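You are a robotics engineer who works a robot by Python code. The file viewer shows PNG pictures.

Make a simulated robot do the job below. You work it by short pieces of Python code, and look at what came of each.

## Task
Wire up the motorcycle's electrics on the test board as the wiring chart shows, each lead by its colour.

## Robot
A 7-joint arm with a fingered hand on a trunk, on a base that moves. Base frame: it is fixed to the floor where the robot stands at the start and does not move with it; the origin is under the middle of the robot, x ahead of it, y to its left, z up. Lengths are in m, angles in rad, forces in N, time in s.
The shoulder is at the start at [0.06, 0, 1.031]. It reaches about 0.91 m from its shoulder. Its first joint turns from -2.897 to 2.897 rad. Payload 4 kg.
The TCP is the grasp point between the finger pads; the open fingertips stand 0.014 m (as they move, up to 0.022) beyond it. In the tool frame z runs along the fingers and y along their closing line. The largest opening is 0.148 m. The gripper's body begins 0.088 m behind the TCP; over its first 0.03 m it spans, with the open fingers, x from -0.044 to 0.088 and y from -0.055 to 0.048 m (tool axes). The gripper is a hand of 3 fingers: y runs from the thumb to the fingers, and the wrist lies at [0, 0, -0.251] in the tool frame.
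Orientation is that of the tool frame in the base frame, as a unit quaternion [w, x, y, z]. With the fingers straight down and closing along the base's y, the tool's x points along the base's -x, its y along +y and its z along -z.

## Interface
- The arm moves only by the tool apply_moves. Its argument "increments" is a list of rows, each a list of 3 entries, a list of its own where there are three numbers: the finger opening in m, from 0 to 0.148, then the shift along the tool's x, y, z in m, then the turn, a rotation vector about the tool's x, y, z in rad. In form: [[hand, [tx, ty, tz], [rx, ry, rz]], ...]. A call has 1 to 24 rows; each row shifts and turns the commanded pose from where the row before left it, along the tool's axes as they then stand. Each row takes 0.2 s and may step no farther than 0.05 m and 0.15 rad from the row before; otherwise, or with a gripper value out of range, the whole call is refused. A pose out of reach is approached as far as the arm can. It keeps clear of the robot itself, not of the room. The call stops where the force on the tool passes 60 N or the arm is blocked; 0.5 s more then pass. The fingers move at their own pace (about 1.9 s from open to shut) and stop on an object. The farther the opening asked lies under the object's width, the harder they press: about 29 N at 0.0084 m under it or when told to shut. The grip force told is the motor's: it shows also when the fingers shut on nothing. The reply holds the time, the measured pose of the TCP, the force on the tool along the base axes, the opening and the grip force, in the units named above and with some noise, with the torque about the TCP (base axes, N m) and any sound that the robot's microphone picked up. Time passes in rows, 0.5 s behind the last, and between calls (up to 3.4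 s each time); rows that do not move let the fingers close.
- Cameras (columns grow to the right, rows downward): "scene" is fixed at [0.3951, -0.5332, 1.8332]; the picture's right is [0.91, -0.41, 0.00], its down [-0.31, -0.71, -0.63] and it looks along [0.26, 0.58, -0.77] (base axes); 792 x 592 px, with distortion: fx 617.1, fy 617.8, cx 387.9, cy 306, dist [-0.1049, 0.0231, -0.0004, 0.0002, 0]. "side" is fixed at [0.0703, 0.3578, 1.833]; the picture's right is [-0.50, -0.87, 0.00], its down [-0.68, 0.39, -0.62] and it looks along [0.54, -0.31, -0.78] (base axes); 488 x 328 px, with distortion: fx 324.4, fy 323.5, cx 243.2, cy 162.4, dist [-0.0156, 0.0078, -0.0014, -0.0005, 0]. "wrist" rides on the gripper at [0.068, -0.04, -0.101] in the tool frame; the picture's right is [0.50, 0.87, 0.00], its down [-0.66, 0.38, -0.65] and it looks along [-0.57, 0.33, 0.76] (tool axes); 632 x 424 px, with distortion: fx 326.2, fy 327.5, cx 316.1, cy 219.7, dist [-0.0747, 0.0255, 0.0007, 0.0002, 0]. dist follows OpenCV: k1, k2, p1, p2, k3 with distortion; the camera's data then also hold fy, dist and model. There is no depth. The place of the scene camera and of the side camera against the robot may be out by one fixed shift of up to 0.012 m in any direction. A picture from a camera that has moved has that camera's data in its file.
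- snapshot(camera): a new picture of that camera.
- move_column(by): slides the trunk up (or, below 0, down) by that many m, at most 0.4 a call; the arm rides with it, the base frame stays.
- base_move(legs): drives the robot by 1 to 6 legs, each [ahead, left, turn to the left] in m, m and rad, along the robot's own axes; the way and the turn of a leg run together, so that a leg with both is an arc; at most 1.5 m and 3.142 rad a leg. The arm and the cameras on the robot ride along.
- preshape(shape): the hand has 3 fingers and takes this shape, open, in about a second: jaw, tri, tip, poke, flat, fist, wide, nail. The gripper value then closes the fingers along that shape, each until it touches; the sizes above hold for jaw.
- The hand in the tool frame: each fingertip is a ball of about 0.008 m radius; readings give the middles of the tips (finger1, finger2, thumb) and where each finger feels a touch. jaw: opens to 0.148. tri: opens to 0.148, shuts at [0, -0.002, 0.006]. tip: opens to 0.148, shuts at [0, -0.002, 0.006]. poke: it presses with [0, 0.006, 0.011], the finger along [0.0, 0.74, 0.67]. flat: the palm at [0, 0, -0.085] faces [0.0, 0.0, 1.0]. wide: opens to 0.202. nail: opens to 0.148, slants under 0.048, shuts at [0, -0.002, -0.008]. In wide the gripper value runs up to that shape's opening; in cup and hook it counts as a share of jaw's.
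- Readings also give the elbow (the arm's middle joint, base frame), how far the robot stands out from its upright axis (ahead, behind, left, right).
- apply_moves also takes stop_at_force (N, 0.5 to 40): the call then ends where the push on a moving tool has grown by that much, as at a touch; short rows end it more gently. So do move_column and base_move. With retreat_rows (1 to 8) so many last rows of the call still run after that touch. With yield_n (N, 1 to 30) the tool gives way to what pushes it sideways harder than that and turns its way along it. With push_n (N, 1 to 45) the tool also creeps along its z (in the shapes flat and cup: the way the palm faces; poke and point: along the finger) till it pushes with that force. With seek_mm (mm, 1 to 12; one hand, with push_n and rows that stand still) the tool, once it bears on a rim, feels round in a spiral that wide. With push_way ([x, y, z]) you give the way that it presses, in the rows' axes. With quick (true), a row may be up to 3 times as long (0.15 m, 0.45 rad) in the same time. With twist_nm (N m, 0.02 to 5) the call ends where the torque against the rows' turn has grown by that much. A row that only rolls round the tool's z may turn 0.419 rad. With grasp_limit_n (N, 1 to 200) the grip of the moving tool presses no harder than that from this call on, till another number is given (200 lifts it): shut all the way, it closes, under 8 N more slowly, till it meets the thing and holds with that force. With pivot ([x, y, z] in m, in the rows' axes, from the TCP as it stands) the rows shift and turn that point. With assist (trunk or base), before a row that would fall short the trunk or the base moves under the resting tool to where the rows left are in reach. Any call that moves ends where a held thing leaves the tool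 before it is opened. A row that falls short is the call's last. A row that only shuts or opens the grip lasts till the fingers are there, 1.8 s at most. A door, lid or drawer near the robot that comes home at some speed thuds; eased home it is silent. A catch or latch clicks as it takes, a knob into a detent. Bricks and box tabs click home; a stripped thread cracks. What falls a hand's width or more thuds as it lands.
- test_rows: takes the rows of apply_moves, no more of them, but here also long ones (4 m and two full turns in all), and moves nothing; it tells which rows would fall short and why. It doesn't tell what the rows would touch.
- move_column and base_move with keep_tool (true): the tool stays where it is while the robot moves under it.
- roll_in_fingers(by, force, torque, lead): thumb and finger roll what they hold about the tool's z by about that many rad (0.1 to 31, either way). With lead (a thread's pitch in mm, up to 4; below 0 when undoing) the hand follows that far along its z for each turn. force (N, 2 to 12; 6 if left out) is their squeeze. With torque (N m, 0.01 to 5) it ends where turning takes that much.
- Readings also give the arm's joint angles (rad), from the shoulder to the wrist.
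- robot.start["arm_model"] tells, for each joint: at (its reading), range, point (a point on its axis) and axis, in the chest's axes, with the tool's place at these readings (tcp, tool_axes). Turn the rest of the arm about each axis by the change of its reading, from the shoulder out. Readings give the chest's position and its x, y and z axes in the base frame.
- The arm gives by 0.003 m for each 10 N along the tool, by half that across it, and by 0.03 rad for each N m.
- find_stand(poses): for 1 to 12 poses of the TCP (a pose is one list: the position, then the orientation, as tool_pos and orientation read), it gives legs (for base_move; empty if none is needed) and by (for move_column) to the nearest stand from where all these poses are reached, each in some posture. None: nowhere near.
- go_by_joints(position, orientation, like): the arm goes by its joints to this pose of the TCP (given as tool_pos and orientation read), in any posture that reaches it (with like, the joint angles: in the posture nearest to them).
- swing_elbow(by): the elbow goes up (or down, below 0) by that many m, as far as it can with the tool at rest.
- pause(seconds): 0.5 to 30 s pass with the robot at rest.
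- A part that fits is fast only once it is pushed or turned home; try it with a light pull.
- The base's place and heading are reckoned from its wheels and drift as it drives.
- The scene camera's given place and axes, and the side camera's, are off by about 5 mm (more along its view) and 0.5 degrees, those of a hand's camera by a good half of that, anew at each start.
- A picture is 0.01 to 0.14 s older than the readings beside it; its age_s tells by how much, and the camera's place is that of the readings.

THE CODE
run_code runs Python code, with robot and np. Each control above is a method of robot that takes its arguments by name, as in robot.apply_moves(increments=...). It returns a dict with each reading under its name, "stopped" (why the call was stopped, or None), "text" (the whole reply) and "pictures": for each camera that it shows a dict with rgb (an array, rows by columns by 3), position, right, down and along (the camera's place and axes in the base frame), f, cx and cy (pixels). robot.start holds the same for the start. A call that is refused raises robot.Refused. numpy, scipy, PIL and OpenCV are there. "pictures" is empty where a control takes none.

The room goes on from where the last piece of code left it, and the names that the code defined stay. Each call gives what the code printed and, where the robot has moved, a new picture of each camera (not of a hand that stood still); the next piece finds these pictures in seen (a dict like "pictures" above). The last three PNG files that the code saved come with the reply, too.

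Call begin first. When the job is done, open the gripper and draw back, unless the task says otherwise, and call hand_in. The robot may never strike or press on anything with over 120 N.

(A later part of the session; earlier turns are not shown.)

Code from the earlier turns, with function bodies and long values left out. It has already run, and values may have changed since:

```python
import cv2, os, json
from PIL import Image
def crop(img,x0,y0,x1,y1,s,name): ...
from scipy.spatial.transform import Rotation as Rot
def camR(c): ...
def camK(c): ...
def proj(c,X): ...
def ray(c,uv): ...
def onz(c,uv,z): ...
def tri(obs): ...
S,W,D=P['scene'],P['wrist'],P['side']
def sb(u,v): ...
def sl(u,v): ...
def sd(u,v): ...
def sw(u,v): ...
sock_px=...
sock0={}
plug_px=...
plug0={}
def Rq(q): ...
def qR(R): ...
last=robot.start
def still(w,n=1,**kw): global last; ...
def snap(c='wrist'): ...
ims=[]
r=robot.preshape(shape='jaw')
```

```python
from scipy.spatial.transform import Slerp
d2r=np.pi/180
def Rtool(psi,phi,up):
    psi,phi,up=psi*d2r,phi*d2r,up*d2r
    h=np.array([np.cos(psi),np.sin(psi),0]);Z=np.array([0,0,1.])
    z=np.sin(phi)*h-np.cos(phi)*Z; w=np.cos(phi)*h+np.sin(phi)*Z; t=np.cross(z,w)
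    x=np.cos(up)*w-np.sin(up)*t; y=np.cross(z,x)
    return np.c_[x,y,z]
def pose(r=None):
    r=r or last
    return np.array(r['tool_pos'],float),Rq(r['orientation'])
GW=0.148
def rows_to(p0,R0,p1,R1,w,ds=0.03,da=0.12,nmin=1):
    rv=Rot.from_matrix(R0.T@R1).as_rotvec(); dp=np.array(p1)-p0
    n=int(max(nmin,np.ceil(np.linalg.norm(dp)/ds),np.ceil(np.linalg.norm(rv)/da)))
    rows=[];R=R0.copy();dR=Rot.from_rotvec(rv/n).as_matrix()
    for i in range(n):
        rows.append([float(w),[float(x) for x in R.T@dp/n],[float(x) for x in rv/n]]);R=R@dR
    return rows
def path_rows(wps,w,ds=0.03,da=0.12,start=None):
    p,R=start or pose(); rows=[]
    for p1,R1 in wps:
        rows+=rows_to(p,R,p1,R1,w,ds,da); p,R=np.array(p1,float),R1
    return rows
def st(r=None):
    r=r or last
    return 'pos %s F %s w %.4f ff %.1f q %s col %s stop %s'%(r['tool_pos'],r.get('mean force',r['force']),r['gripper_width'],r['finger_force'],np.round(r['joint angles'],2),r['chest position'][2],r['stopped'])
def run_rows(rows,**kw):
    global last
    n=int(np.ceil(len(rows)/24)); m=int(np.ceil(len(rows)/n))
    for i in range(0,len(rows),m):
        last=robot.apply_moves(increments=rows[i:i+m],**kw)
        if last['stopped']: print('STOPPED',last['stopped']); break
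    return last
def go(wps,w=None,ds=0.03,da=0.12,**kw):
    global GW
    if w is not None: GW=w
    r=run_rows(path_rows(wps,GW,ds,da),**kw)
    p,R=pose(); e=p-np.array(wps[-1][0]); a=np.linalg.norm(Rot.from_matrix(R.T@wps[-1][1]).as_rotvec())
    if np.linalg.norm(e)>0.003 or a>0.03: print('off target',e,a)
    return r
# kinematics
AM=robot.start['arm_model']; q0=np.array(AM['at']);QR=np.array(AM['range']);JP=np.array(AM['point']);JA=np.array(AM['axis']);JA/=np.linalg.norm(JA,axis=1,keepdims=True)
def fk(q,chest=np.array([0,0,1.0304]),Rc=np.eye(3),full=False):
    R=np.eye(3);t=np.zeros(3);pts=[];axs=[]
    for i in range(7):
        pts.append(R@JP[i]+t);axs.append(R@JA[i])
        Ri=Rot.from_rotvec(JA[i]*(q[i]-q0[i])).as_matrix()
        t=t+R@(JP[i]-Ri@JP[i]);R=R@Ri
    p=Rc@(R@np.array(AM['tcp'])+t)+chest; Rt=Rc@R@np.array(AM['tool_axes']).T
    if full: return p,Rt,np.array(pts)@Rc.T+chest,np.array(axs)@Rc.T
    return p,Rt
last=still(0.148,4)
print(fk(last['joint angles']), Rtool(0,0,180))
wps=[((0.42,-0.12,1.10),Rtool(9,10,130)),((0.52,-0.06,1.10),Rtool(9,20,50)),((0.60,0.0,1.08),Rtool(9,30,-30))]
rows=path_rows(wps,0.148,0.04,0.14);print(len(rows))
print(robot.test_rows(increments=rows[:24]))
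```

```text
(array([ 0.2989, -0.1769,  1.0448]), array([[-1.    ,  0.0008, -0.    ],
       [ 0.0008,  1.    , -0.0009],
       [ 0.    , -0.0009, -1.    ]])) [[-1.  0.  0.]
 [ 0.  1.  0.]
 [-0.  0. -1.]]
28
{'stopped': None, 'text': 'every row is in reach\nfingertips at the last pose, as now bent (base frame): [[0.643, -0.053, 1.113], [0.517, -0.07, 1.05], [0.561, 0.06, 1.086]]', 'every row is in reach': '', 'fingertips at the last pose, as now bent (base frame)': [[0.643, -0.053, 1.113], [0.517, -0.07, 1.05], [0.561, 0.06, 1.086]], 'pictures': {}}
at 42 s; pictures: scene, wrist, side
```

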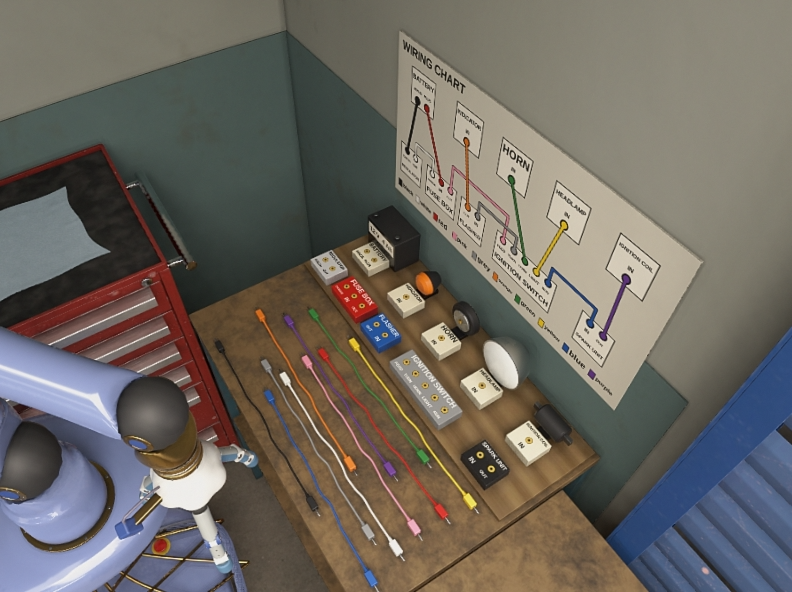

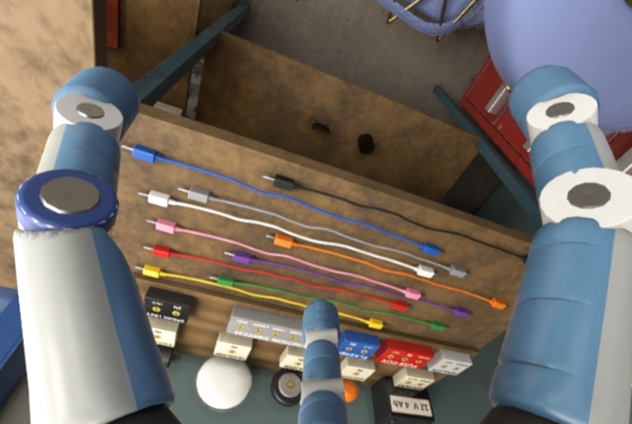

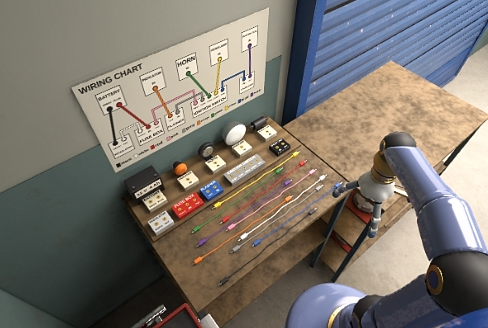

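```python
import pickle
VIEWS=[]
def view(tag='',settle=0):
    global last
    if settle: last=robot.pause(seconds=settle)
    r=robot.snapshot(camera='wrist'); c=dict(r['pictures']['wrist'])
    c['tag']=tag;c['tool']=pose();c['q']=last['joint angles'];c['tips']=np.array(last['fingertips']);c['chest']=last['chest position'];c['base']=last['robot x, y, heading']
    VIEWS.append(c); return c
def save(img,name,s=1):
    if s!=1: img=cv2.resize(np.ascontiguousarray(img),None,fx=s,fy=s,interpolation=cv2.INTER_CUBIC)
    Image.fromarray(np.ascontiguousarray(img)).save(name)
go(wps,0.148,0.04,0.14);print(st())
c=view('s0',0.5);print(st()); print(robot.snapshot(camera='wrist').keys())
save(c['rgb'],'a.png',2)
```

```text
pos [0.6012, -0.0012, 1.0802] F [-0.3, -0.3, -0.1] w 0.1466 ff 0.1 q [ 0.03  0.18 -0.02  1.67  0.15  0.78  1.81] col 1.0304 stop None
pos [0.6009, -0.001, 1.0801] F [0.0, 0.07, -0.05] w 0.1466 ff 0.0 q [ 0.03  0.18 -0.02  1.68  0.15  0.78  1.8 ] col 1.0304 stop None
dict_keys(['stopped', 'text', 'taken', 'pictures'])
at 50 s; pictures: scene, wrist, side, a.png
```

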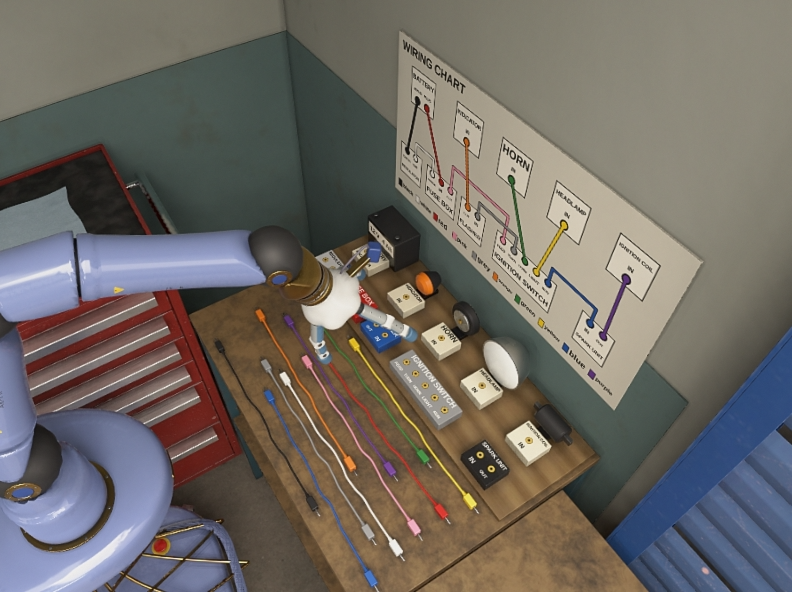

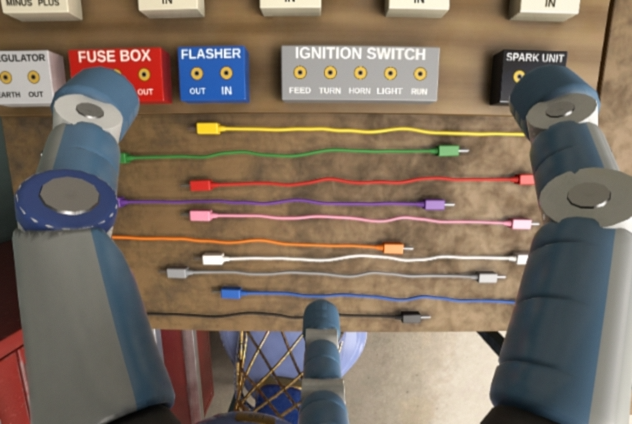

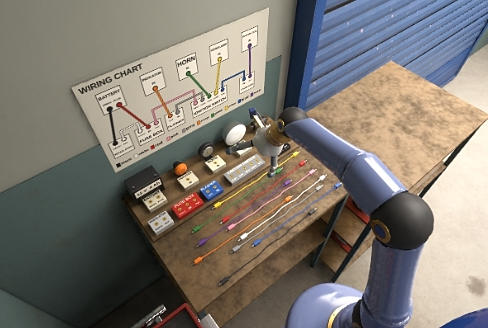

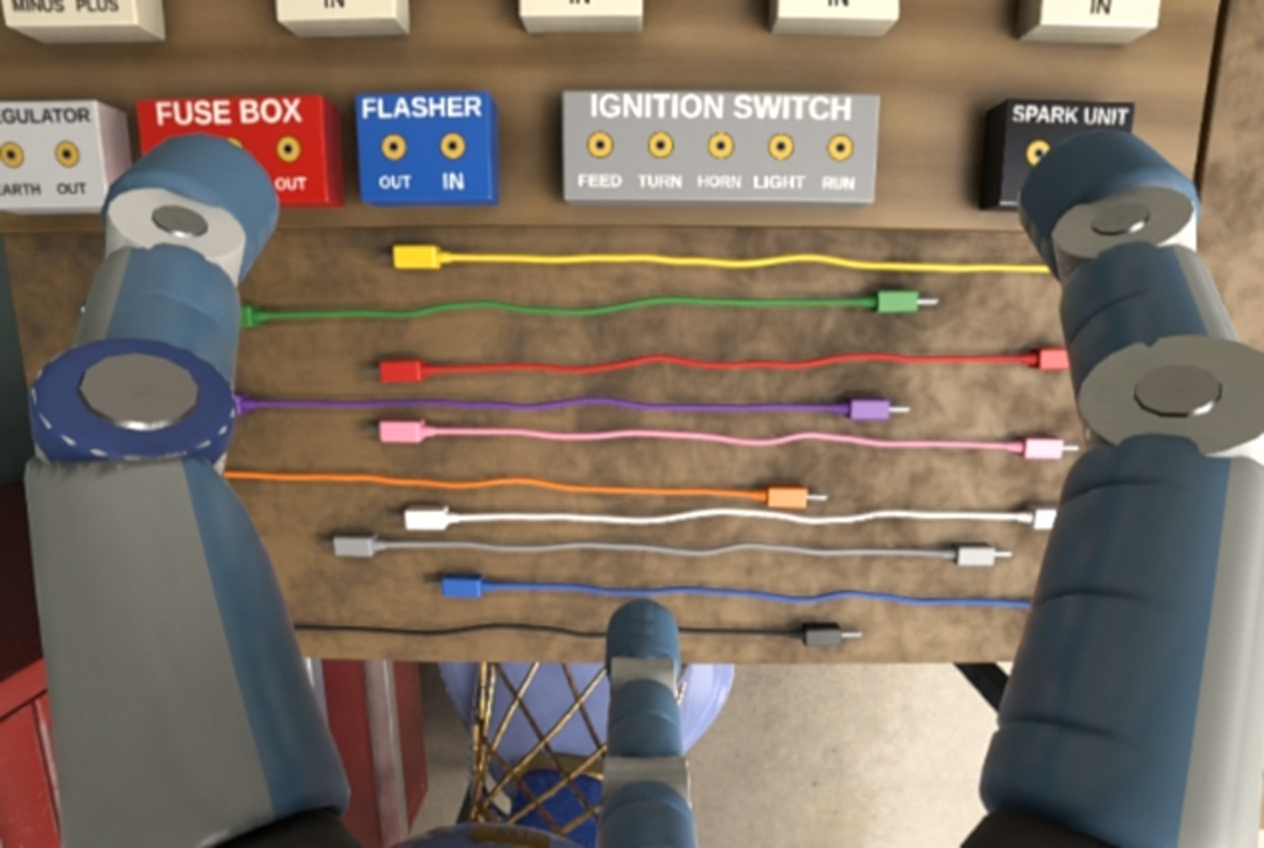

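```python
ang=8.7*d2r; U=np.array([np.cos(ang),np.sin(ang),0]);V=np.array([-np.sin(ang),np.cos(ang),0]);Zv=np.array([0,0,1.]);O=np.array([0.702,-0.012,0])
def B(u,v,z): return O+u*U+v*V+z*Zv
def toB(p): p=np.array(p)-O; return np.stack([p@U,p@V,p[...,2]],-1)
ims=[]
for v in (0.33,0.21,0.09,-0.03,-0.16):
    go([(B(0.0,v,1.0),Rtool(9,48,-30))],0.148,0.04,0.14)
    c=view('b%.2f'%v,0.5); print(st()); ims.append(c['rgb'])
save(np.vstack([np.hstack(ims[0:2]),np.hstack(ims[2:4]),np.hstack([ims[4],ims[4]*0])]),'a.png')
```

```text
pos [0.6514, 0.3173, 1.0006] F [0.2, -0.13, -0.3] w 0.1466 ff 0.1 q [-0.98  0.58 -0.52  1.58 -0.32  0.28  2.87] col 1.032 stop None
pos [0.6699, 0.194, 0.9998] F [0.13, -0.28, 0.11] w 0.1465 ff 0.0 q [-0.65  0.44 -0.36  1.76 -0.21  0.14  2.52] col 1.031 stop None
pos [0.6905, 0.0767, 1.0008] F [-0.31, 0.21, 0.18] w 0.1465 ff 0.1 q [ 0.    0.4   0.14  1.79 -0.12  0.12  2.14] col 1.031 stop None
pos [0.7059, -0.0424, 0.9991] F [-0.04, 0.08, -0.42] w 0.1465 ff 0.0 q [ 0.58  0.51  0.56  1.71 -0.05  0.18  1.8 ] col 1.031 stop None
pos [0.7267, -0.1716, 0.9988] F [-0.06, -0.04, 0.16] w 0.1465 ff 0.1 q [ 0.88  0.72  0.77  1.47 -0.11  0.36  1.57] col 1.0307 stop None
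at 59 s; pictures: scene, wrist, side, a.png
```

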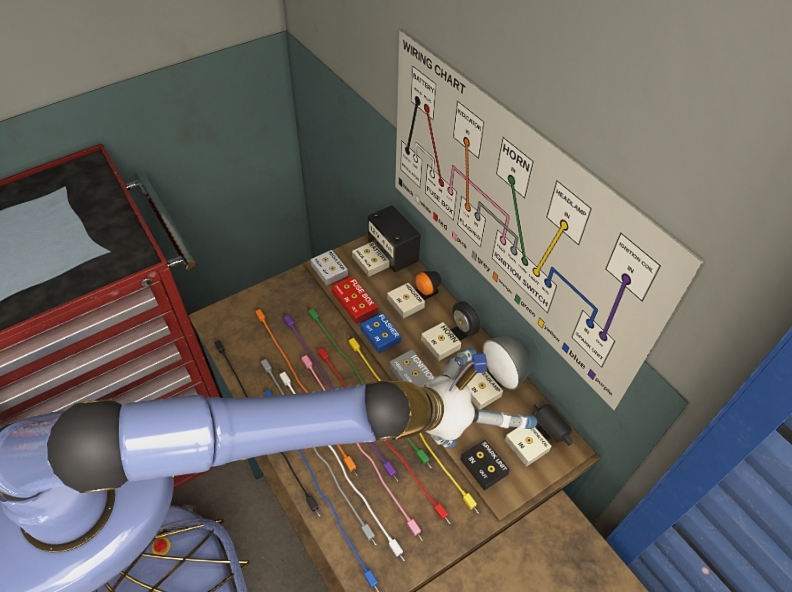

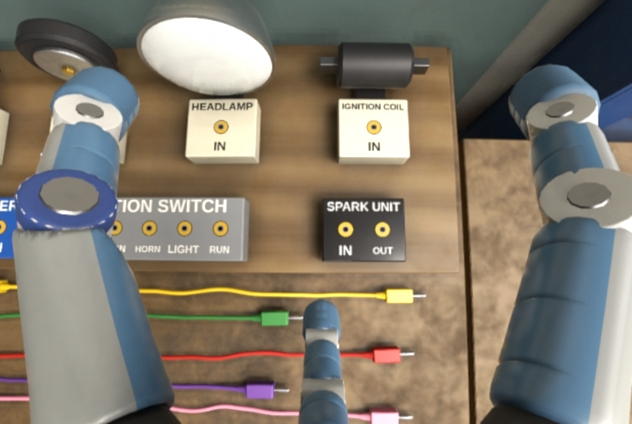

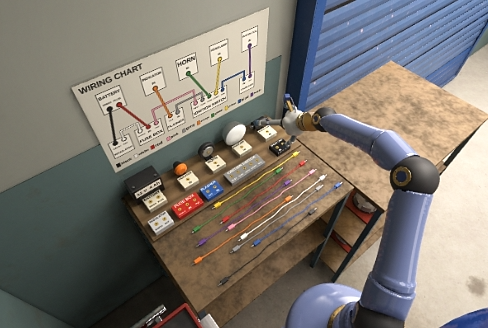

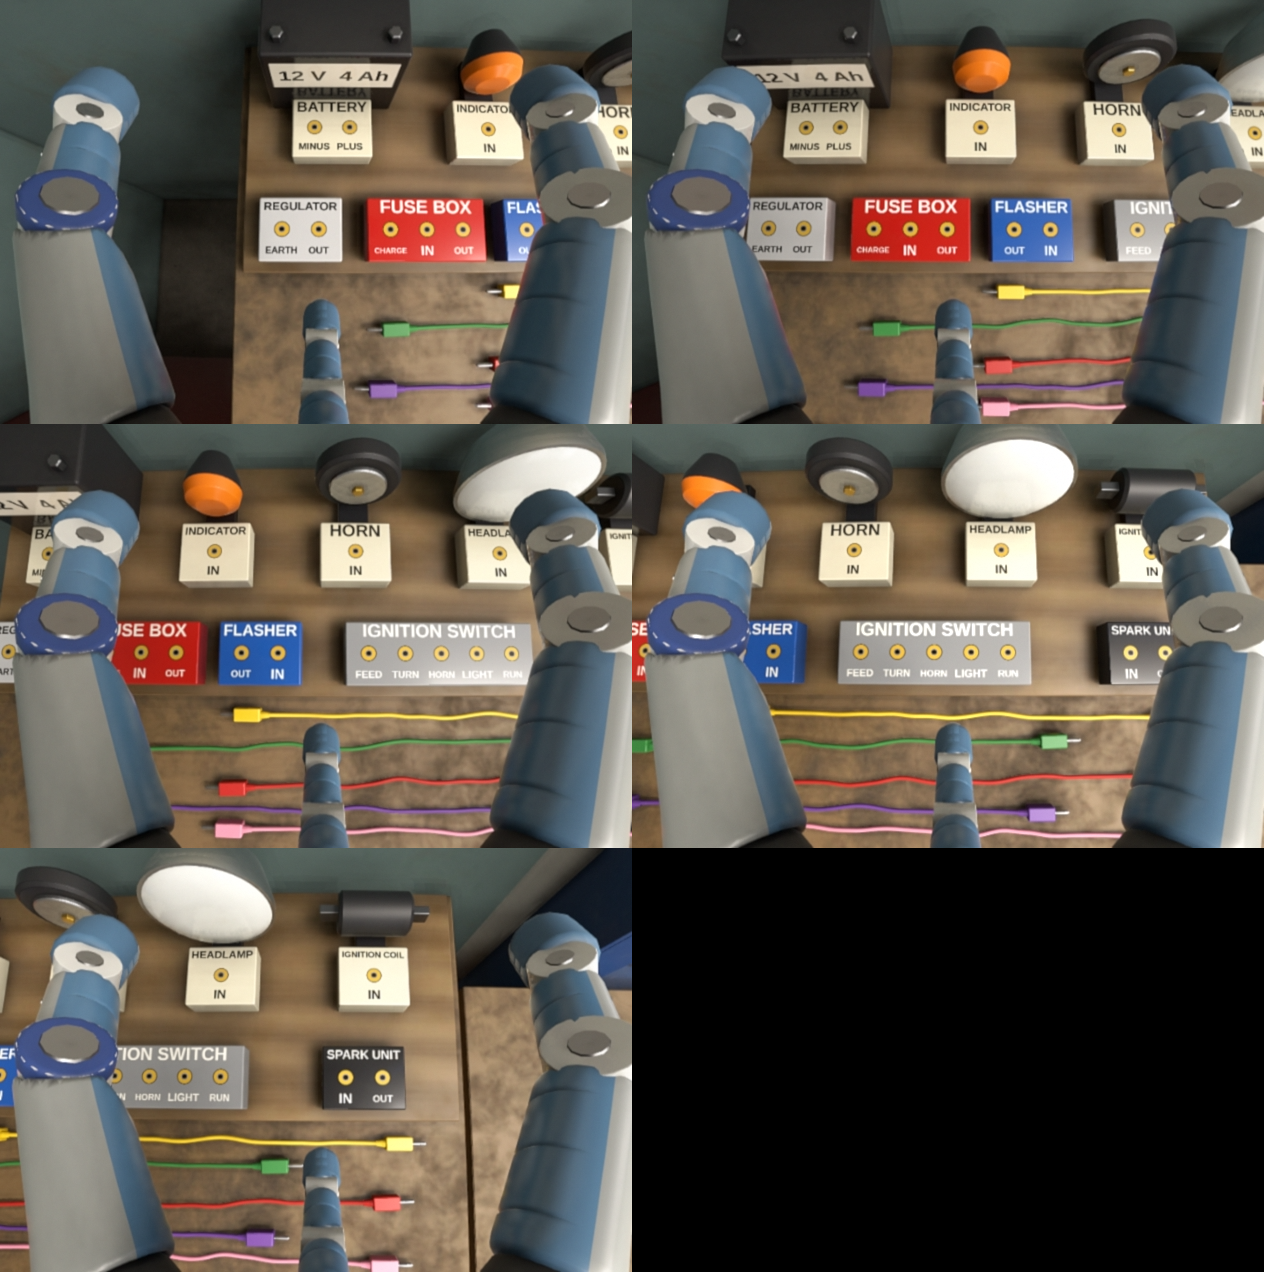

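```python
ims=[]
for (u,v,z,psi,phi,up) in [(-0.03,-0.10,1.02,9,35,30),(-0.04,-0.05,1.0,9,30,90),(-0.05,0.10,1.0,9,30,90),(-0.05,0.22,1.0,9,25,100),(-0.07,0.15,1.0,9,10,150),(-0.07,0.0,1.0,9,10,150)]:
    go([(B(u,v,z),Rtool(psi,phi,up))],0.148,0.04,0.14)
    c=view('c',0.8); print(st()); ims.append(c['rgb'])
save(np.vstack([np.hstack(ims[0:2]),np.hstack(ims[2:4]),np.hstack(ims[4:6])]),'a.png')
ims=[]
for (u,v,z,psi,phi,up) in [(-0.0,-0.05,1.13,9,50,150),(0.0,0.12,1.13,9,50,150),(0.0,0.28,1.13,9,50,150)]:
    go([(B(u,v,z),Rtool(psi,phi,up))],0.148,0.04,0.14)
    c=view('chart',0.8); print(st()); ims.append(c['rgb'][::-1,::-1])
save(np.vstack([i[:,100:540] for i in ims[::-1]]),'b.png',1.5)
```

```text
off target [0.0011 0.0028 0.002 ] 0.0010515011963477725
pos [0.6886, -0.1125, 1.0219] F [0.04, 0.22, 0.14] w 0.1465 ff 0.0 q [ 0.84  0.63  0.88  1.46 -0.42  0.67  0.93] col 1.0307 stop None
pos [0.6695, -0.0693, 1.0003] F [0.09, -0.46, -0.19] w 0.1465 ff 0.1 q [ 0.88  0.71  1.09  1.53 -0.74  0.78  0.18] col 1.0311 stop None
pos [0.6368, 0.0803, 0.9991] F [-0.01, 0.34, -0.33] w 0.1465 ff 0.1 q [ 0.6   0.55  1.01  1.68 -0.78  0.72  0.55] col 1.0306 stop None
pos [0.6194, 0.1989, 1.001] F [-0.11, 0.07, 0.07] w 0.1465 ff 0.1 q [ 0.27  0.63  0.98  1.52 -0.84  0.94  0.58] col 1.031 stop None
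pos [0.6109, 0.1248, 1.001] F [-0.17, -0.15, 0.02] w 0.1465 ff 0.1 q [ 0.42  0.8   1.17  1.33 -0.82  1.31 -0.49] col 1.0307 stop None
pos [0.6314, -0.0226, 0.9986] F [0.31, -0.04, -0.18] w 0.1465 ff 0.2 q [ 0.68  0.84  1.18  1.28 -0.81  1.32 -0.78] col 1.0305 stop None
pos [0.7098, -0.0628, 1.1294] F [-0.24, 0.27, 0.26] w 0.1465 ff 0.0 q [ 1.03  0.73  1.4   1.47 -0.94  0.68 -0.76] col 1.031 stop None
pos [0.6842, 0.1089, 1.1304] F [0.02, -0.12, 0.21] w 0.1465 ff 0.1 q [ 0.7   0.5   1.22  1.6  -1.03  0.62 -0.3 ] col 1.0315 stop None
pos [0.66, 0.2625, 1.1299] F [0.32, 0.11, 0.15] w 0.1465 ff 0.0 q [ 0.2   0.54  1.06  1.47 -1.22  0.83  0.03] col 1.0313 stop None
at 80 s; pictures: scene, wrist, side, a.png, b.png
```

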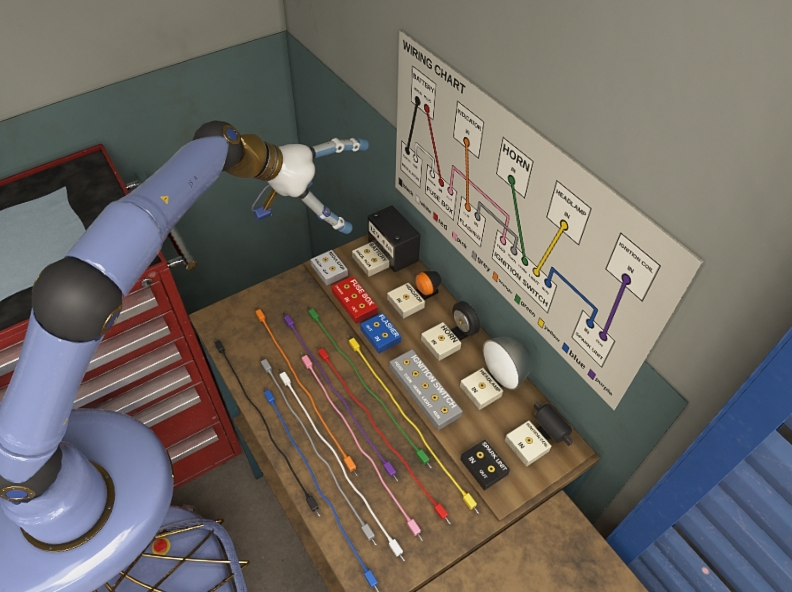

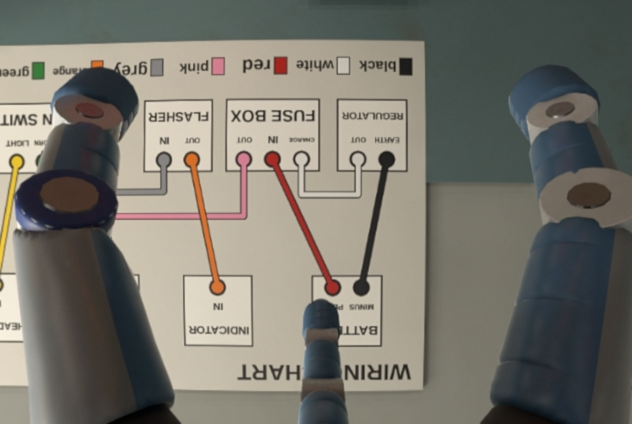

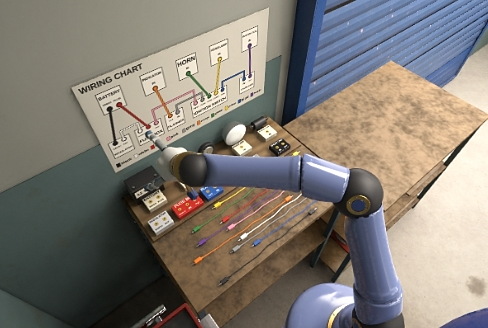

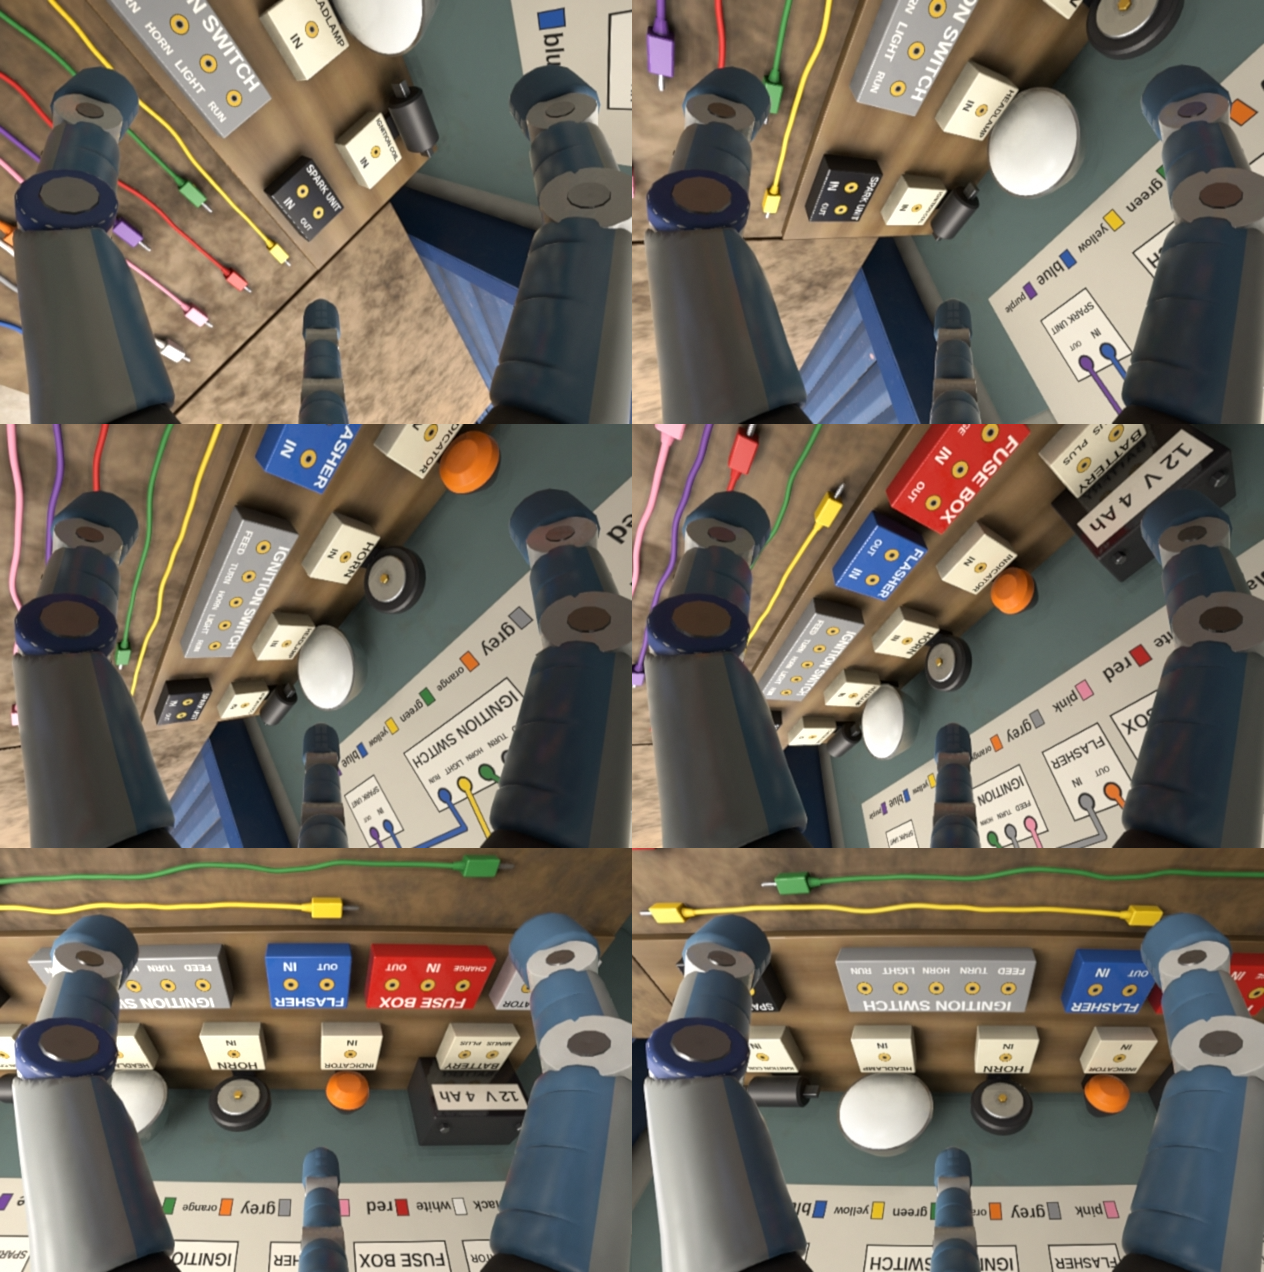

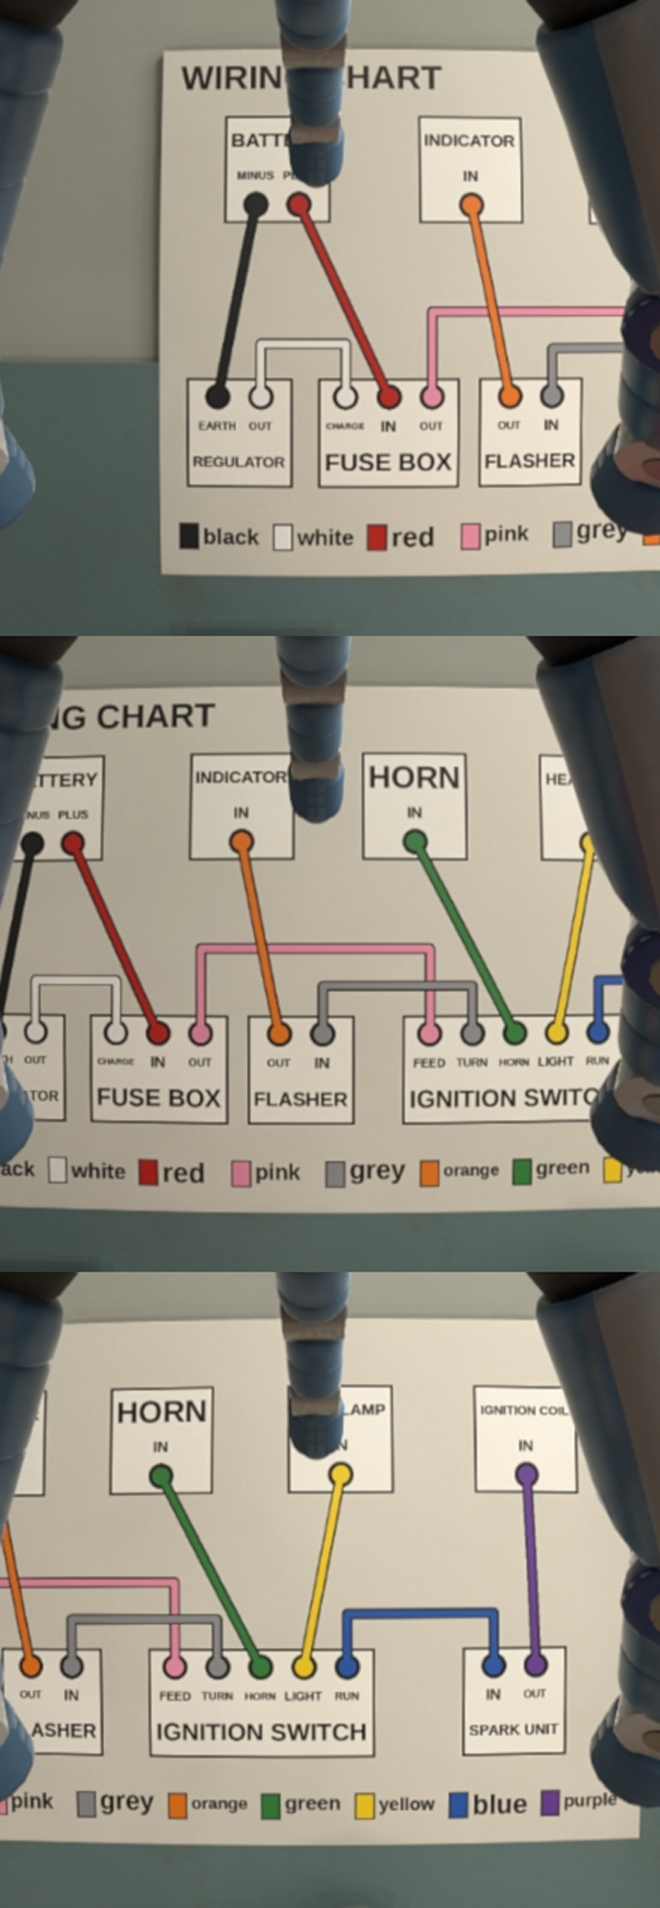

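```python
from scipy.optimize import least_squares
from scipy import ndimage as ndi
def rect(c,center,ex,ey,hx,hy,res):
    xs=np.arange(-hx,hx+1e-9,res);ys=np.arange(-hy,hy+1e-9,res)
    X=np.array(center)[None,None]+xs[None,:,None]*ex+ys[:,None,None]*ey
    uv=fproj(c,X.reshape(-1,3)).reshape(len(ys),len(xs),2).astype(np.float32)
    return cv2.remap(c['rgb'],uv[...,0],uv[...,1],cv2.INTER_CUBIC),X,uv
def fproj(c,X):
    Y=(np.atleast_2d(X)-np.array(c['position']))@camR(c).T
    z=np.maximum(Y[:,2],1e-4);x=Y[:,0]/z;y=Y[:,1]/z;k1,k2,p1,p2,k3=c['dist'];r2=np.minimum(x*x+y*y,3.0)
    g=1+k1*r2+k2*r2*r2
    xd=x*g+2*p1*x*y+p2*(r2+2*x*x);yd=y*g+p1*(r2+2*y*y)+2*p2*x*y
    return np.c_[c['f']*xd+c['cx'],c['fy']*yd+c['cy']]
def goldness(im):
    im=im.astype(float);R,G,Bl=im[...,0],im[...,1],im[...,2]
    return np.clip(np.minimum(R,G*1.25)-Bl,0,None)
def find_sock(c,X0,search=0.012,res=0.00025):
    im,X,uv=rect(c,X0,-V,-U,search+0.008,search+0.008,res)
    if uv.min()<0 or uv[...,0].max()>c['rgb'].shape[1]-1 or uv[...,1].max()>c['rgb'].shape[0]-1: 
        pass
    g=goldness(im).astype(np.float32)
    n=int(0.008/res);yy,xx=np.mgrid[-n:n+1,-n:n+1]*res;r=np.hypot(xx,yy)
    T=ndi.gaussian_filter(((r<0.006)&(r>0.0026)).astype(np.float32),0.0007/res)
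    m=cv2.matchTemplate(g,T,cv2.TM_CCOEFF_NORMED);j,i=np.unravel_index(m.argmax(),m.shape)
    return uv[j+n,i+n].astype(float),float(m.max()),X[j+n,i+n],im
OBS=[]
SN=list(sock0.keys())
allv=[c for c in VIEWS if c['tag']!='chart']
for ci,c in enumerate(allv):
    out=[]
    for k in SN:
        X0=sock0[k].copy();X0[2]=0.872
        p=fproj(c,X0)[0]
        if not(8<p[0]<624 and 8<p[1]<416): continue
        uv,s,X,im=find_sock(c,X0)
        if s>0.8: OBS.append((c,k,uv)); out.append((k,np.round((X-X0)[:2]*1000,1).tolist(),round(s,2)))
    print(ci,c['tag'],out)
```

```text
0 s0 [('reg_out', [2.1, 4.6], 0.96), ('fl_in', [-0.4, 10.6], 0.9), ('sw_turn', [-1.1, 12.0], 0.82)]
1 b0.33 [('reg_earth', [8.1, -10.1], 0.98), ('reg_out', [7.8, -7.9], 0.99), ('fuse_chg', [6.6, -7.1], 1.0), ('fuse_in', [6.5, -5.8], 0.99), ('fuse_out', [5.5, -4.5], 0.99), ('fl_out', [5.3, -1.7], 0.92), ('bat_minus', [4.4, -8.9], 0.98), ('bat_plus', [4.3, -7.9], 0.98), ('ind', [2.6, -3.7], 0.99), ('horn', [1.6, 1.0], 0.98)]
2 b0.21 [('fuse_out', [6.5, -10.9], 1.0), ('fl_out', [6.6, -8.3], 0.93), ('fl_in', [5.9, -7.2], 0.93), ('sw_feed', [4.7, -5.6], 0.98), ('ind', [3.9, -10.3], 0.99), ('horn', [3.2, -5.8], 0.99), ('head', [2.9, -2.3], 0.98)]
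3 b0.09 [('reg_out', [5.4, 4.4], 0.97), ('fuse_out', [3.1, 9.3], 0.99), ('sw_feed', [5.5, -11.3], 0.94), ('sw_turn', [5.7, -10.5], 0.99), ('sw_horn', [5.7, -9.0], 0.99), ('sw_light', [5.7, -7.5], 0.98), ('sw_run', [5.5, -6.5], 0.98), ('horn', [3.3, -11.6], 0.96), ('head', [2.8, -6.9], 0.99)]
4 b-0.03 [('fuse_out', [3.8, 1.6], 0.81), ('sw_turn', [1.7, 10.1], 0.99), ('sw_horn', [1.7, 11.9], 0.99), ('sw_light', [1.6, 12.4], 0.89), ('sp_in', [5.2, -10.6], 0.98), ('sp_out', [5.1, -8.8], 0.91)]
5 b-0.16 [('sw_light', [2.6, 4.4], 0.98), ('sw_run', [2.7, 5.7], 0.99), ('sp_out', [1.9, 10.9], 0.99)]
6 c [('sp_in', [5.2, -11.1], 0.97), ('sp_out', [5.0, -9.6], 0.95), ('coil', [3.4, -10.4], 0.94)]
7 c [('sw_light', [1.1, -8.7], 0.99), ('sw_run', [1.1, -7.2], 0.98), ('sp_in', [0.4, -2.5], 0.94), ('sp_out', [0.3, -0.5], 0.92), ('head', [-2.4, -7.7], 0.95), ('coil', [-3.1, -1.5], 0.86)]
8 c [('fl_in', [-0.4, -5.4], 0.93), ('sw_feed', [-1.6, -2.5], 0.97), ('sw_turn', [-1.7, -0.8], 0.97), ('sw_horn', [-1.7, 1.0], 0.94), ('sw_light', [-1.7, 2.8], 0.92), ('sw_run', [-1.7, 4.3], 0.89), ('sp_in', [-2.5, 9.5], 0.81), ('horn', [-4.4, -2.7], 0.94), ('head', [-5.1, 3.8], 0.83)]
9 c [('fuse_in', [-1.4, -5.5], 0.99), ('fuse_out', [-2.5, -3.4], 0.99), ('fl_out', [-2.9, 0.6], 0.86), ('fl_in', [-3.4, 2.5], 0.85), ('sw_feed', [-5.0, 6.3], 0.9), ('sw_turn', [-5.1, 8.3], 0.88), ('sw_horn', [-5.2, 10.6], 0.84), ('bat_plus', [-5.0, -8.6], 0.95), ('ind', [-7.3, -2.1], 0.94), ('horn', [-8.7, 5.5], 0.85)]
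10 c [('fuse_in', [-1.2, -12.3], 0.87), ('fuse_out', [-1.8, -11.6], 0.98), ('fl_out', [-1.7, -8.6], 0.89), ('fl_in', [-2.5, -7.0], 0.89), ('sw_feed', [-3.4, -4.1], 0.97), ('sw_turn', [-3.4, -2.5], 0.97), ('sw_horn', [-3.4, -1.0], 0.96), ('ind', [-5.5, -10.4], 0.93), ('horn', [-6.4, -4.3], 0.91)]
11 c [('fuse_in', [-6.0, 2.9], 0.89), ('fl_in', [-7.8, 9.9], 0.86), ('sw_turn', [-4.9, -12.9], 0.94), ('sw_horn', [-4.8, -11.6], 0.97), ('sw_light', [-5.1, -9.6], 0.97), ('sw_run', [-5.0, -8.4], 0.97), ('head', [-9.0, -9.0], 0.93), ('coil', [-10.1, -2.0], 0.87)]
at 80 s; pictures: none, as the robot has not moved
```

```python
CAL={'wrist':np.zeros(6),'scene':np.zeros(6),'side':np.zeros(6)}
def cal(c,name='wrist',x=None):
    x=CAL[name] if x is None else x
    R=camR(c); d=dict(c)
    R2=Rot.from_rotvec(x[3:]).as_matrix()@R
    d['position']=np.array(c['position'])+R.T@x[:3]; d['right'],d['down'],d['along']=R2
    return d
sock={k:np.array([sock0[k][0]+0.006,sock0[k][1]-0.010,0.862]) for k in SN}
def gather(search):
    OBS=[]
    for ci,c in enumerate(allv):
        cc=cal(c)
        for k in SN:
            p=fproj(cc,sock[k])[0]
            if not(8<p[0]<624 and 8<p[1]<416): continue
            uv,s,X,im=find_sock(cc,sock[k],search)
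            if s>0.86: OBS.append((ci,k,uv))
    return OBS
def ba(OBS):
    x0=np.r_[CAL['wrist'],np.concatenate([sock[k] for k in SN])]
    def res(x):
        cs=[cal(c,x=x[:6]) for c in allv];Xs=dict(zip(SN,x[6:].reshape(-1,3)))
        r=[fproj(cs[ci],Xs[k])[0]-uv for ci,k,uv in OBS]
        zs=x[6:].reshape(-1,3)[:,2]
        return np.r_[np.concatenate(r),x[:3]/0.004*0.3,x[3:6]/0.007*0.3,(zs-zs.mean())*3000]
    s=least_squares(res,x0,loss='soft_l1',f_scale=0.7,x_scale=0.001)
    CAL['wrist']=s.x[:6]
    for k,X in zip(SN,s.x[6:].reshape(-1,3)): sock[k]=X
    return res(s.x)[:2*len(OBS)].reshape(-1,2)
for sr in (0.011,0.006):
    OBS=gather(sr); e=ba(OBS); print(len(OBS),'rms',np.sqrt((e**2).mean()),np.abs(e).max(),CAL['wrist'])
for ci in range(len(allv)):
    m=np.array([o[0]==ci for o in OBS]); print(ci,m.sum(),e[m].mean(0),e[m].std(0))
for k in SN: print(k,sock[k],toB(sock[k]))
```

```text
115 rms 0.7278959882015839 2.6965239426655216 [-0.0009 -0.      0.0009 -0.0034  0.0067 -0.0012]
115 rms 0.7293897816517529 2.4982154521790676 [-0.0009  0.      0.0009 -0.0036  0.0067 -0.0013]
0 9 [-0.326 -0.382] [0.2241 0.239 ]
1 10 [-0.7024 -0.0751] [0.2566 0.0759]
2 13 [0.3877 0.3662] [0.817  0.2356]
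3 12 [0.4332 0.1274] [0.3422 0.2717]
4 10 [ 0.2374 -0.3478] [0.3026 0.1684]
5 7 [-0.1852 -0.1015] [0.3406 0.2781]
6 7 [-0.0487 -0.5141] [0.1579 0.2489]
7 5 [-2.0368 -0.1691] [0.3571 0.276 ]
8 8 [-1.4493  0.6865] [0.4477 0.1775]
9 11 [0.7481 0.6391] [0.211  0.3522]
10 12 [ 0.0807 -1.3999] [0.2286 0.4236]
11 11 [0.3056 0.5124] [0.2891 0.197 ]
reg_earth [0.6539 0.3497 0.8537] [0.0071 0.3648 0.8537]
reg_out [0.6585 0.3193 0.8537] [0.0072 0.3341 0.8537]
fuse_chg [0.6676 0.2591 0.8537] [0.007  0.2732 0.8537]
fuse_in [0.6721 0.2286 0.8537] [0.0068 0.2424 0.8537]
fuse_out [0.6767 0.198  0.8537] [0.0068 0.2114 0.8537]
fl_out [0.6852 0.1422 0.8537] [0.0067 0.1549 0.8537]
fl_in [0.6899 0.1117 0.8536] [0.0067 0.1241 0.8536]
sw_feed [0.7014 0.0361 0.8537] [0.0067 0.0476 0.8537]
sw_turn [0.706  0.0054 0.8536] [0.0066 0.0166 0.8536]
sw_horn [ 0.7107 -0.0254  0.8537] [ 0.0065 -0.0146  0.8537]
sw_light [ 0.7154 -0.056   0.8537] [ 0.0066 -0.0455  0.8537]
sw_run [ 0.7201 -0.0867  0.8536] [ 0.0066 -0.0766  0.8536]
sp_in [ 0.7357 -0.1912  0.8537] [ 0.0062 -0.1822  0.8537]
sp_out [ 0.7405 -0.2216  0.8537] [ 0.0064 -0.213   0.8537]
bat_minus [0.747  0.3363 0.8537] [0.0972 0.3374 0.8537]
bat_plus [0.7517 0.3057 0.8537] [0.0971 0.3065 0.8537]
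ind [0.7702 0.183  0.8537] [0.0969 0.1825 0.8537]
horn [0.7889 0.0594 0.8537] [0.0967 0.0574 0.8537]
head [ 0.8085 -0.0693  0.8537] [ 0.0966 -0.0727  0.8537]
coil [ 0.8286 -0.2033  0.8537] [ 0.0962 -0.2082  0.8537]
at 80 s; pictures: none, as the robot has not moved
```

```python
for name,c,idx,f in [('scene',S,0,sb),('side',D,1,sd)]:
    def res(x):
        cc=cal(c,x=x)
        return np.r_[np.concatenate([fproj(cc,sock[k])[0]-np.array(f(*sock_px[k][idx])) for k in SN]),x[:3]/0.012*0.3,x[3:]/0.009*0.3]
    s=least_squares(res,np.zeros(6),x_scale=0.001);CAL[name]=s.x;print(name,s.x,np.sqrt((res(s.x)[:40]**2).mean()))
Sc,Dc=cal(S,'scene'),cal(D,'side')
plug1={}
for k,(a,b) in plug_px.items():
    X,e=tri([(Sc,sl(*a)),(Dc,sd(*b))]); plug1[k]=X; print(k,toB(X),e)
ims=[]
go([(B(-0.05,0.1,1.08),Rtool(9,35,60)),(B(-0.06,-0.1,1.0),Rtool(9,40,-30))],0.148,0.04,0.14)
for (u,v,z,psi,phi,up) in [(-0.07,-0.20,0.93,9,40,-30),(-0.07,-0.13,0.93,9,40,-30),(-0.08,-0.17,0.92,9,25,60),(-0.10,-0.17,0.90,9,10,150)]:
    go([(B(u,v,z),Rtool(psi,phi,up))],0.148,0.04,0.14)
    c=view('p',0.8); print(st()); ims.append(c['rgb'])
save(np.vstack([np.hstack(ims[0:2]),np.hstack(ims[2:4])]),'a.png')
```

```text
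scene [ 0.0012  0.0008 -0.0153  0.0122 -0.0113 -0.0003] 0.1327629884710471
side [ 0.0095  0.0001 -0.0018  0.0061 -0.0003 -0.0034] 0.1284348437117353
blackL [-0.2785  0.2986  0.825 ] [array([-0.2,  0.2]), array([-0.1, -0.1])]
blackR [-0.2781 -0.0902  0.8273] [array([-0.,  0.]), array([-0., -0.])]
blueL [-0.2458  0.1368  0.8282] [array([-0.3,  0.3]), array([-0.2, -0.1])]
blueR [-0.26   -0.2482  0.8256] [array([ 0., -0.]), array([0., 0.])]
greyL [-0.2196  0.2048  0.8266] [array([-0.,  0.]), array([-0., -0.])]
greyR [-0.2241 -0.1828  0.8293] [array([-0.1,  0.1]), array([-0.1, -0.1])]
whiteL [-0.2012  0.1574  0.827 ] [array([ 0.2, -0.2]), array([0.1, 0.1])]
whiteR [-0.2002 -0.2302  0.8288] [array([-0.3,  0.3]), array([-0.1, -0.1])]
orangeL [-0.1749  0.323   0.8277] [array([-0.,  0.]), array([-0., -0.])]
orangeR [-0.1869 -0.0629  0.8289] [array([-0.,  0.]), array([-0., -0.])]
pinkL [-0.1473  0.1688  0.8272] [array([ 0.2, -0.2]), array([0.1, 0.1])]
pinkR [-0.1563 -0.2186  0.8291] [array([ 0., -0.]), array([0., 0.])]
purpleL [-0.1309  0.2785  0.8247] [array([ 0.1, -0.1]), array([0.1, 0.1])]
purpleR [-0.1328 -0.1094  0.8294] [array([ 0.1, -0.1]), array([0.1, 0. ])]
redL [-0.1116  0.1664  0.8276] [array([ 0., -0.]), array([0., 0.])]
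redR [-0.1021 -0.2201  0.8258] [array([-0.1,  0.1]), array([-0., -0.])]
greenL [-0.0796  0.265   0.828 ] [array([-0.,  0.]), array([-0., -0.])]
greenR [-0.07   -0.1216  0.8266] [array([ 0.2, -0.2]), array([0.1, 0.1])]
yellowL [-0.047   0.1538  0.8271] [array([ 0.1, -0.1]), array([0.1, 0.1])]
yellowR [-0.0511 -0.2324  0.827 ] [array([-0.,  0.]), array([-0., -0.])]
pos [0.6626, -0.2198, 0.9301] F [-0.18, 0.11, -0.15] w 0.1465 ff 0.1 q [ 1.02  0.75  0.76  1.59 -0.16  0.38  1.51] col 1.0319 stop None
pos [0.6518, -0.1514, 0.9304] F [0.03, -0.14, -0.16] w 0.1465 ff 0.0 q [ 0.94  0.64  0.74  1.76 -0.2   0.27  1.68] col 1.0326 stop None
pos [0.65, -0.1913, 0.9216] F [-0.32, 0.09, -0.06] w 0.1465 ff 0.1 q [ 1.    0.87  0.99  1.47 -0.7   0.78  0.43] col 1.0328 stop None
pos [0.629, -0.1954, 0.8978] F [0.28, -0.27, -0.26] w 0.1465 ff 0.0 q [ 0.95  1.08  1.19  1.27 -0.98  1.23 -1.04] col 1.033 stop None
at 96 s; pictures: scene, wrist, side, a.png
```

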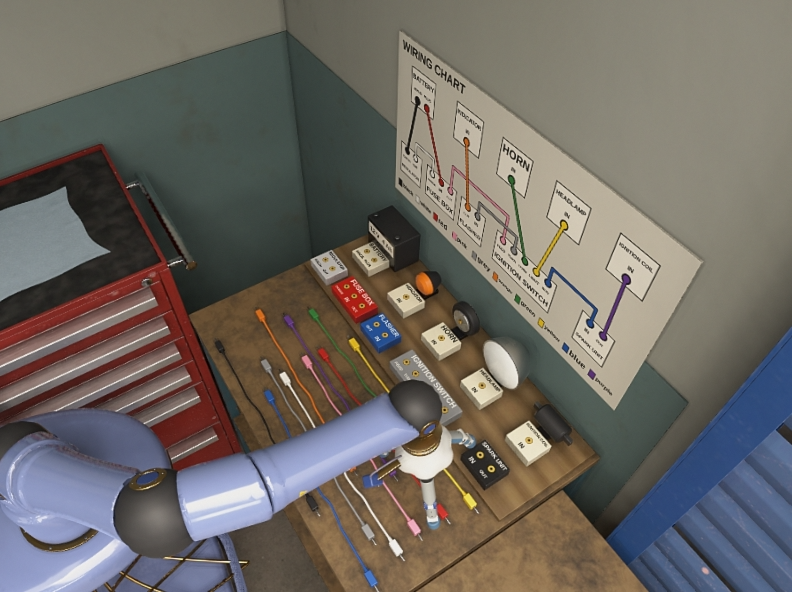

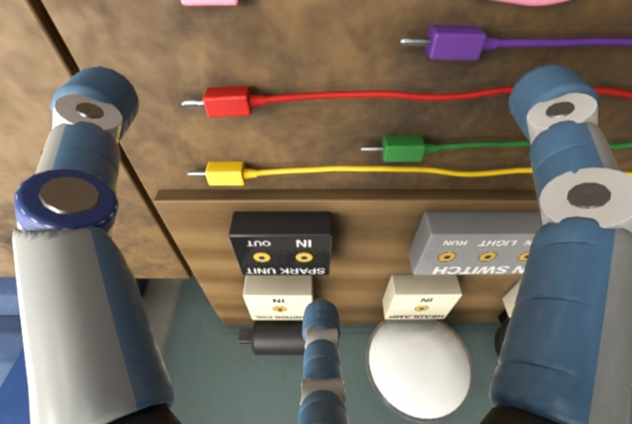

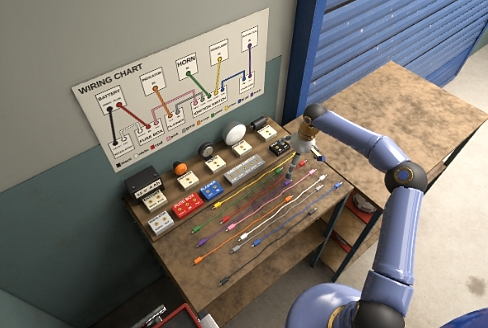

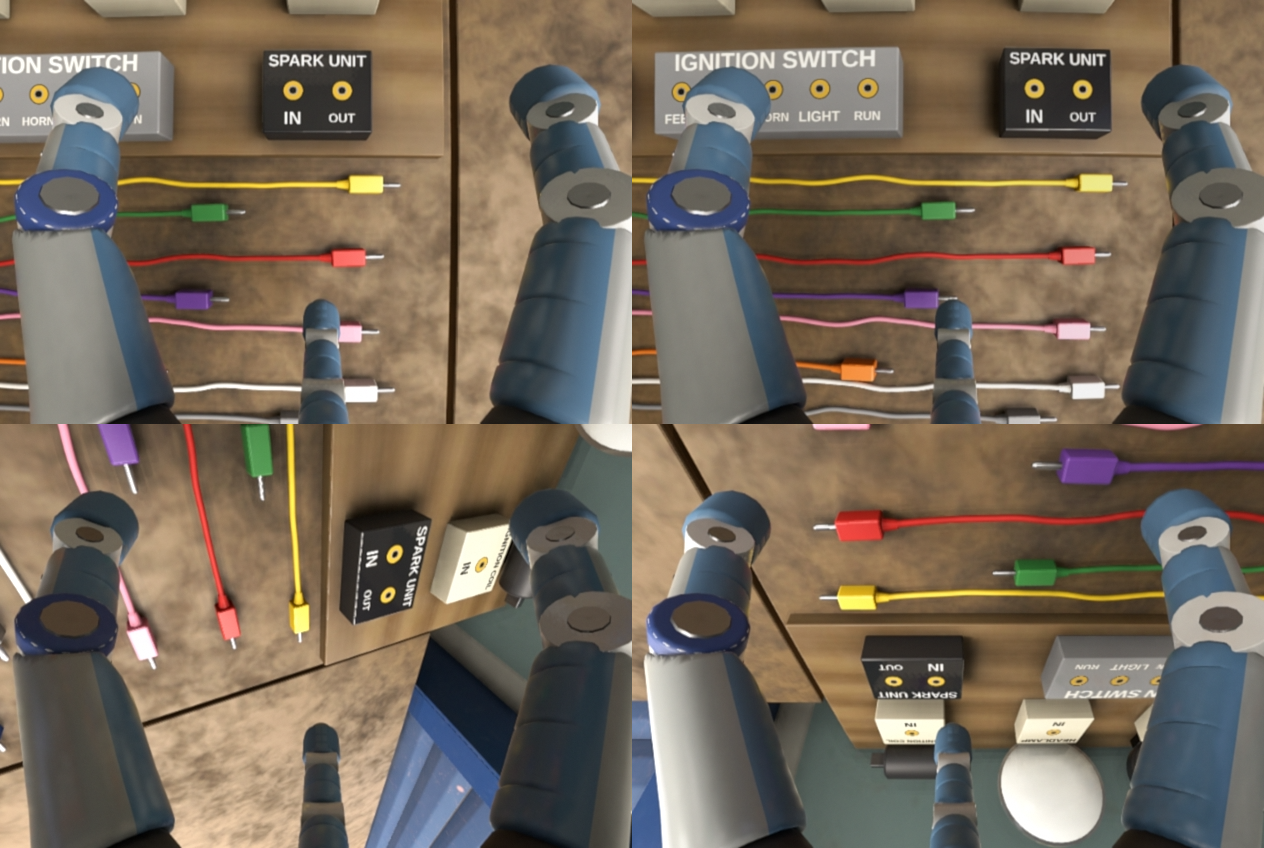

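```python
pv=VIEWS[-4:]
a=crop(pv[3]['rgb'],380,10,520,80,8,'a.png');b=crop(pv[3]['rgb'],160,70,300,140,8,'a.png')
c_=crop(pv[0]['rgb'],290,225,430,295,8,'a.png')
save(np.vstack([a,b,c_]),'a.png')
ims=[]
for c in (pv[0],pv[1]):
    for k in ('redR','purpleR'):
        X=plug1[k].copy();X[2]=0.832
        im,_,_=rect(cal(c),X,-V,-U,0.035,0.015,0.0001); 
        for t in range(0,701,50): cv2.line(im,(t,0),(t,8),(255,255,255),1)
        for t in range(0,301,50): cv2.line(im,(0,t),(8,t),(255,255,255),1)
        ims.append(im)
save(np.vstack([np.hstack(ims[:2]),np.hstack(ims[2:])]),'b.png')
```

```text
at 96 s; pictures: a.png, b.png
```

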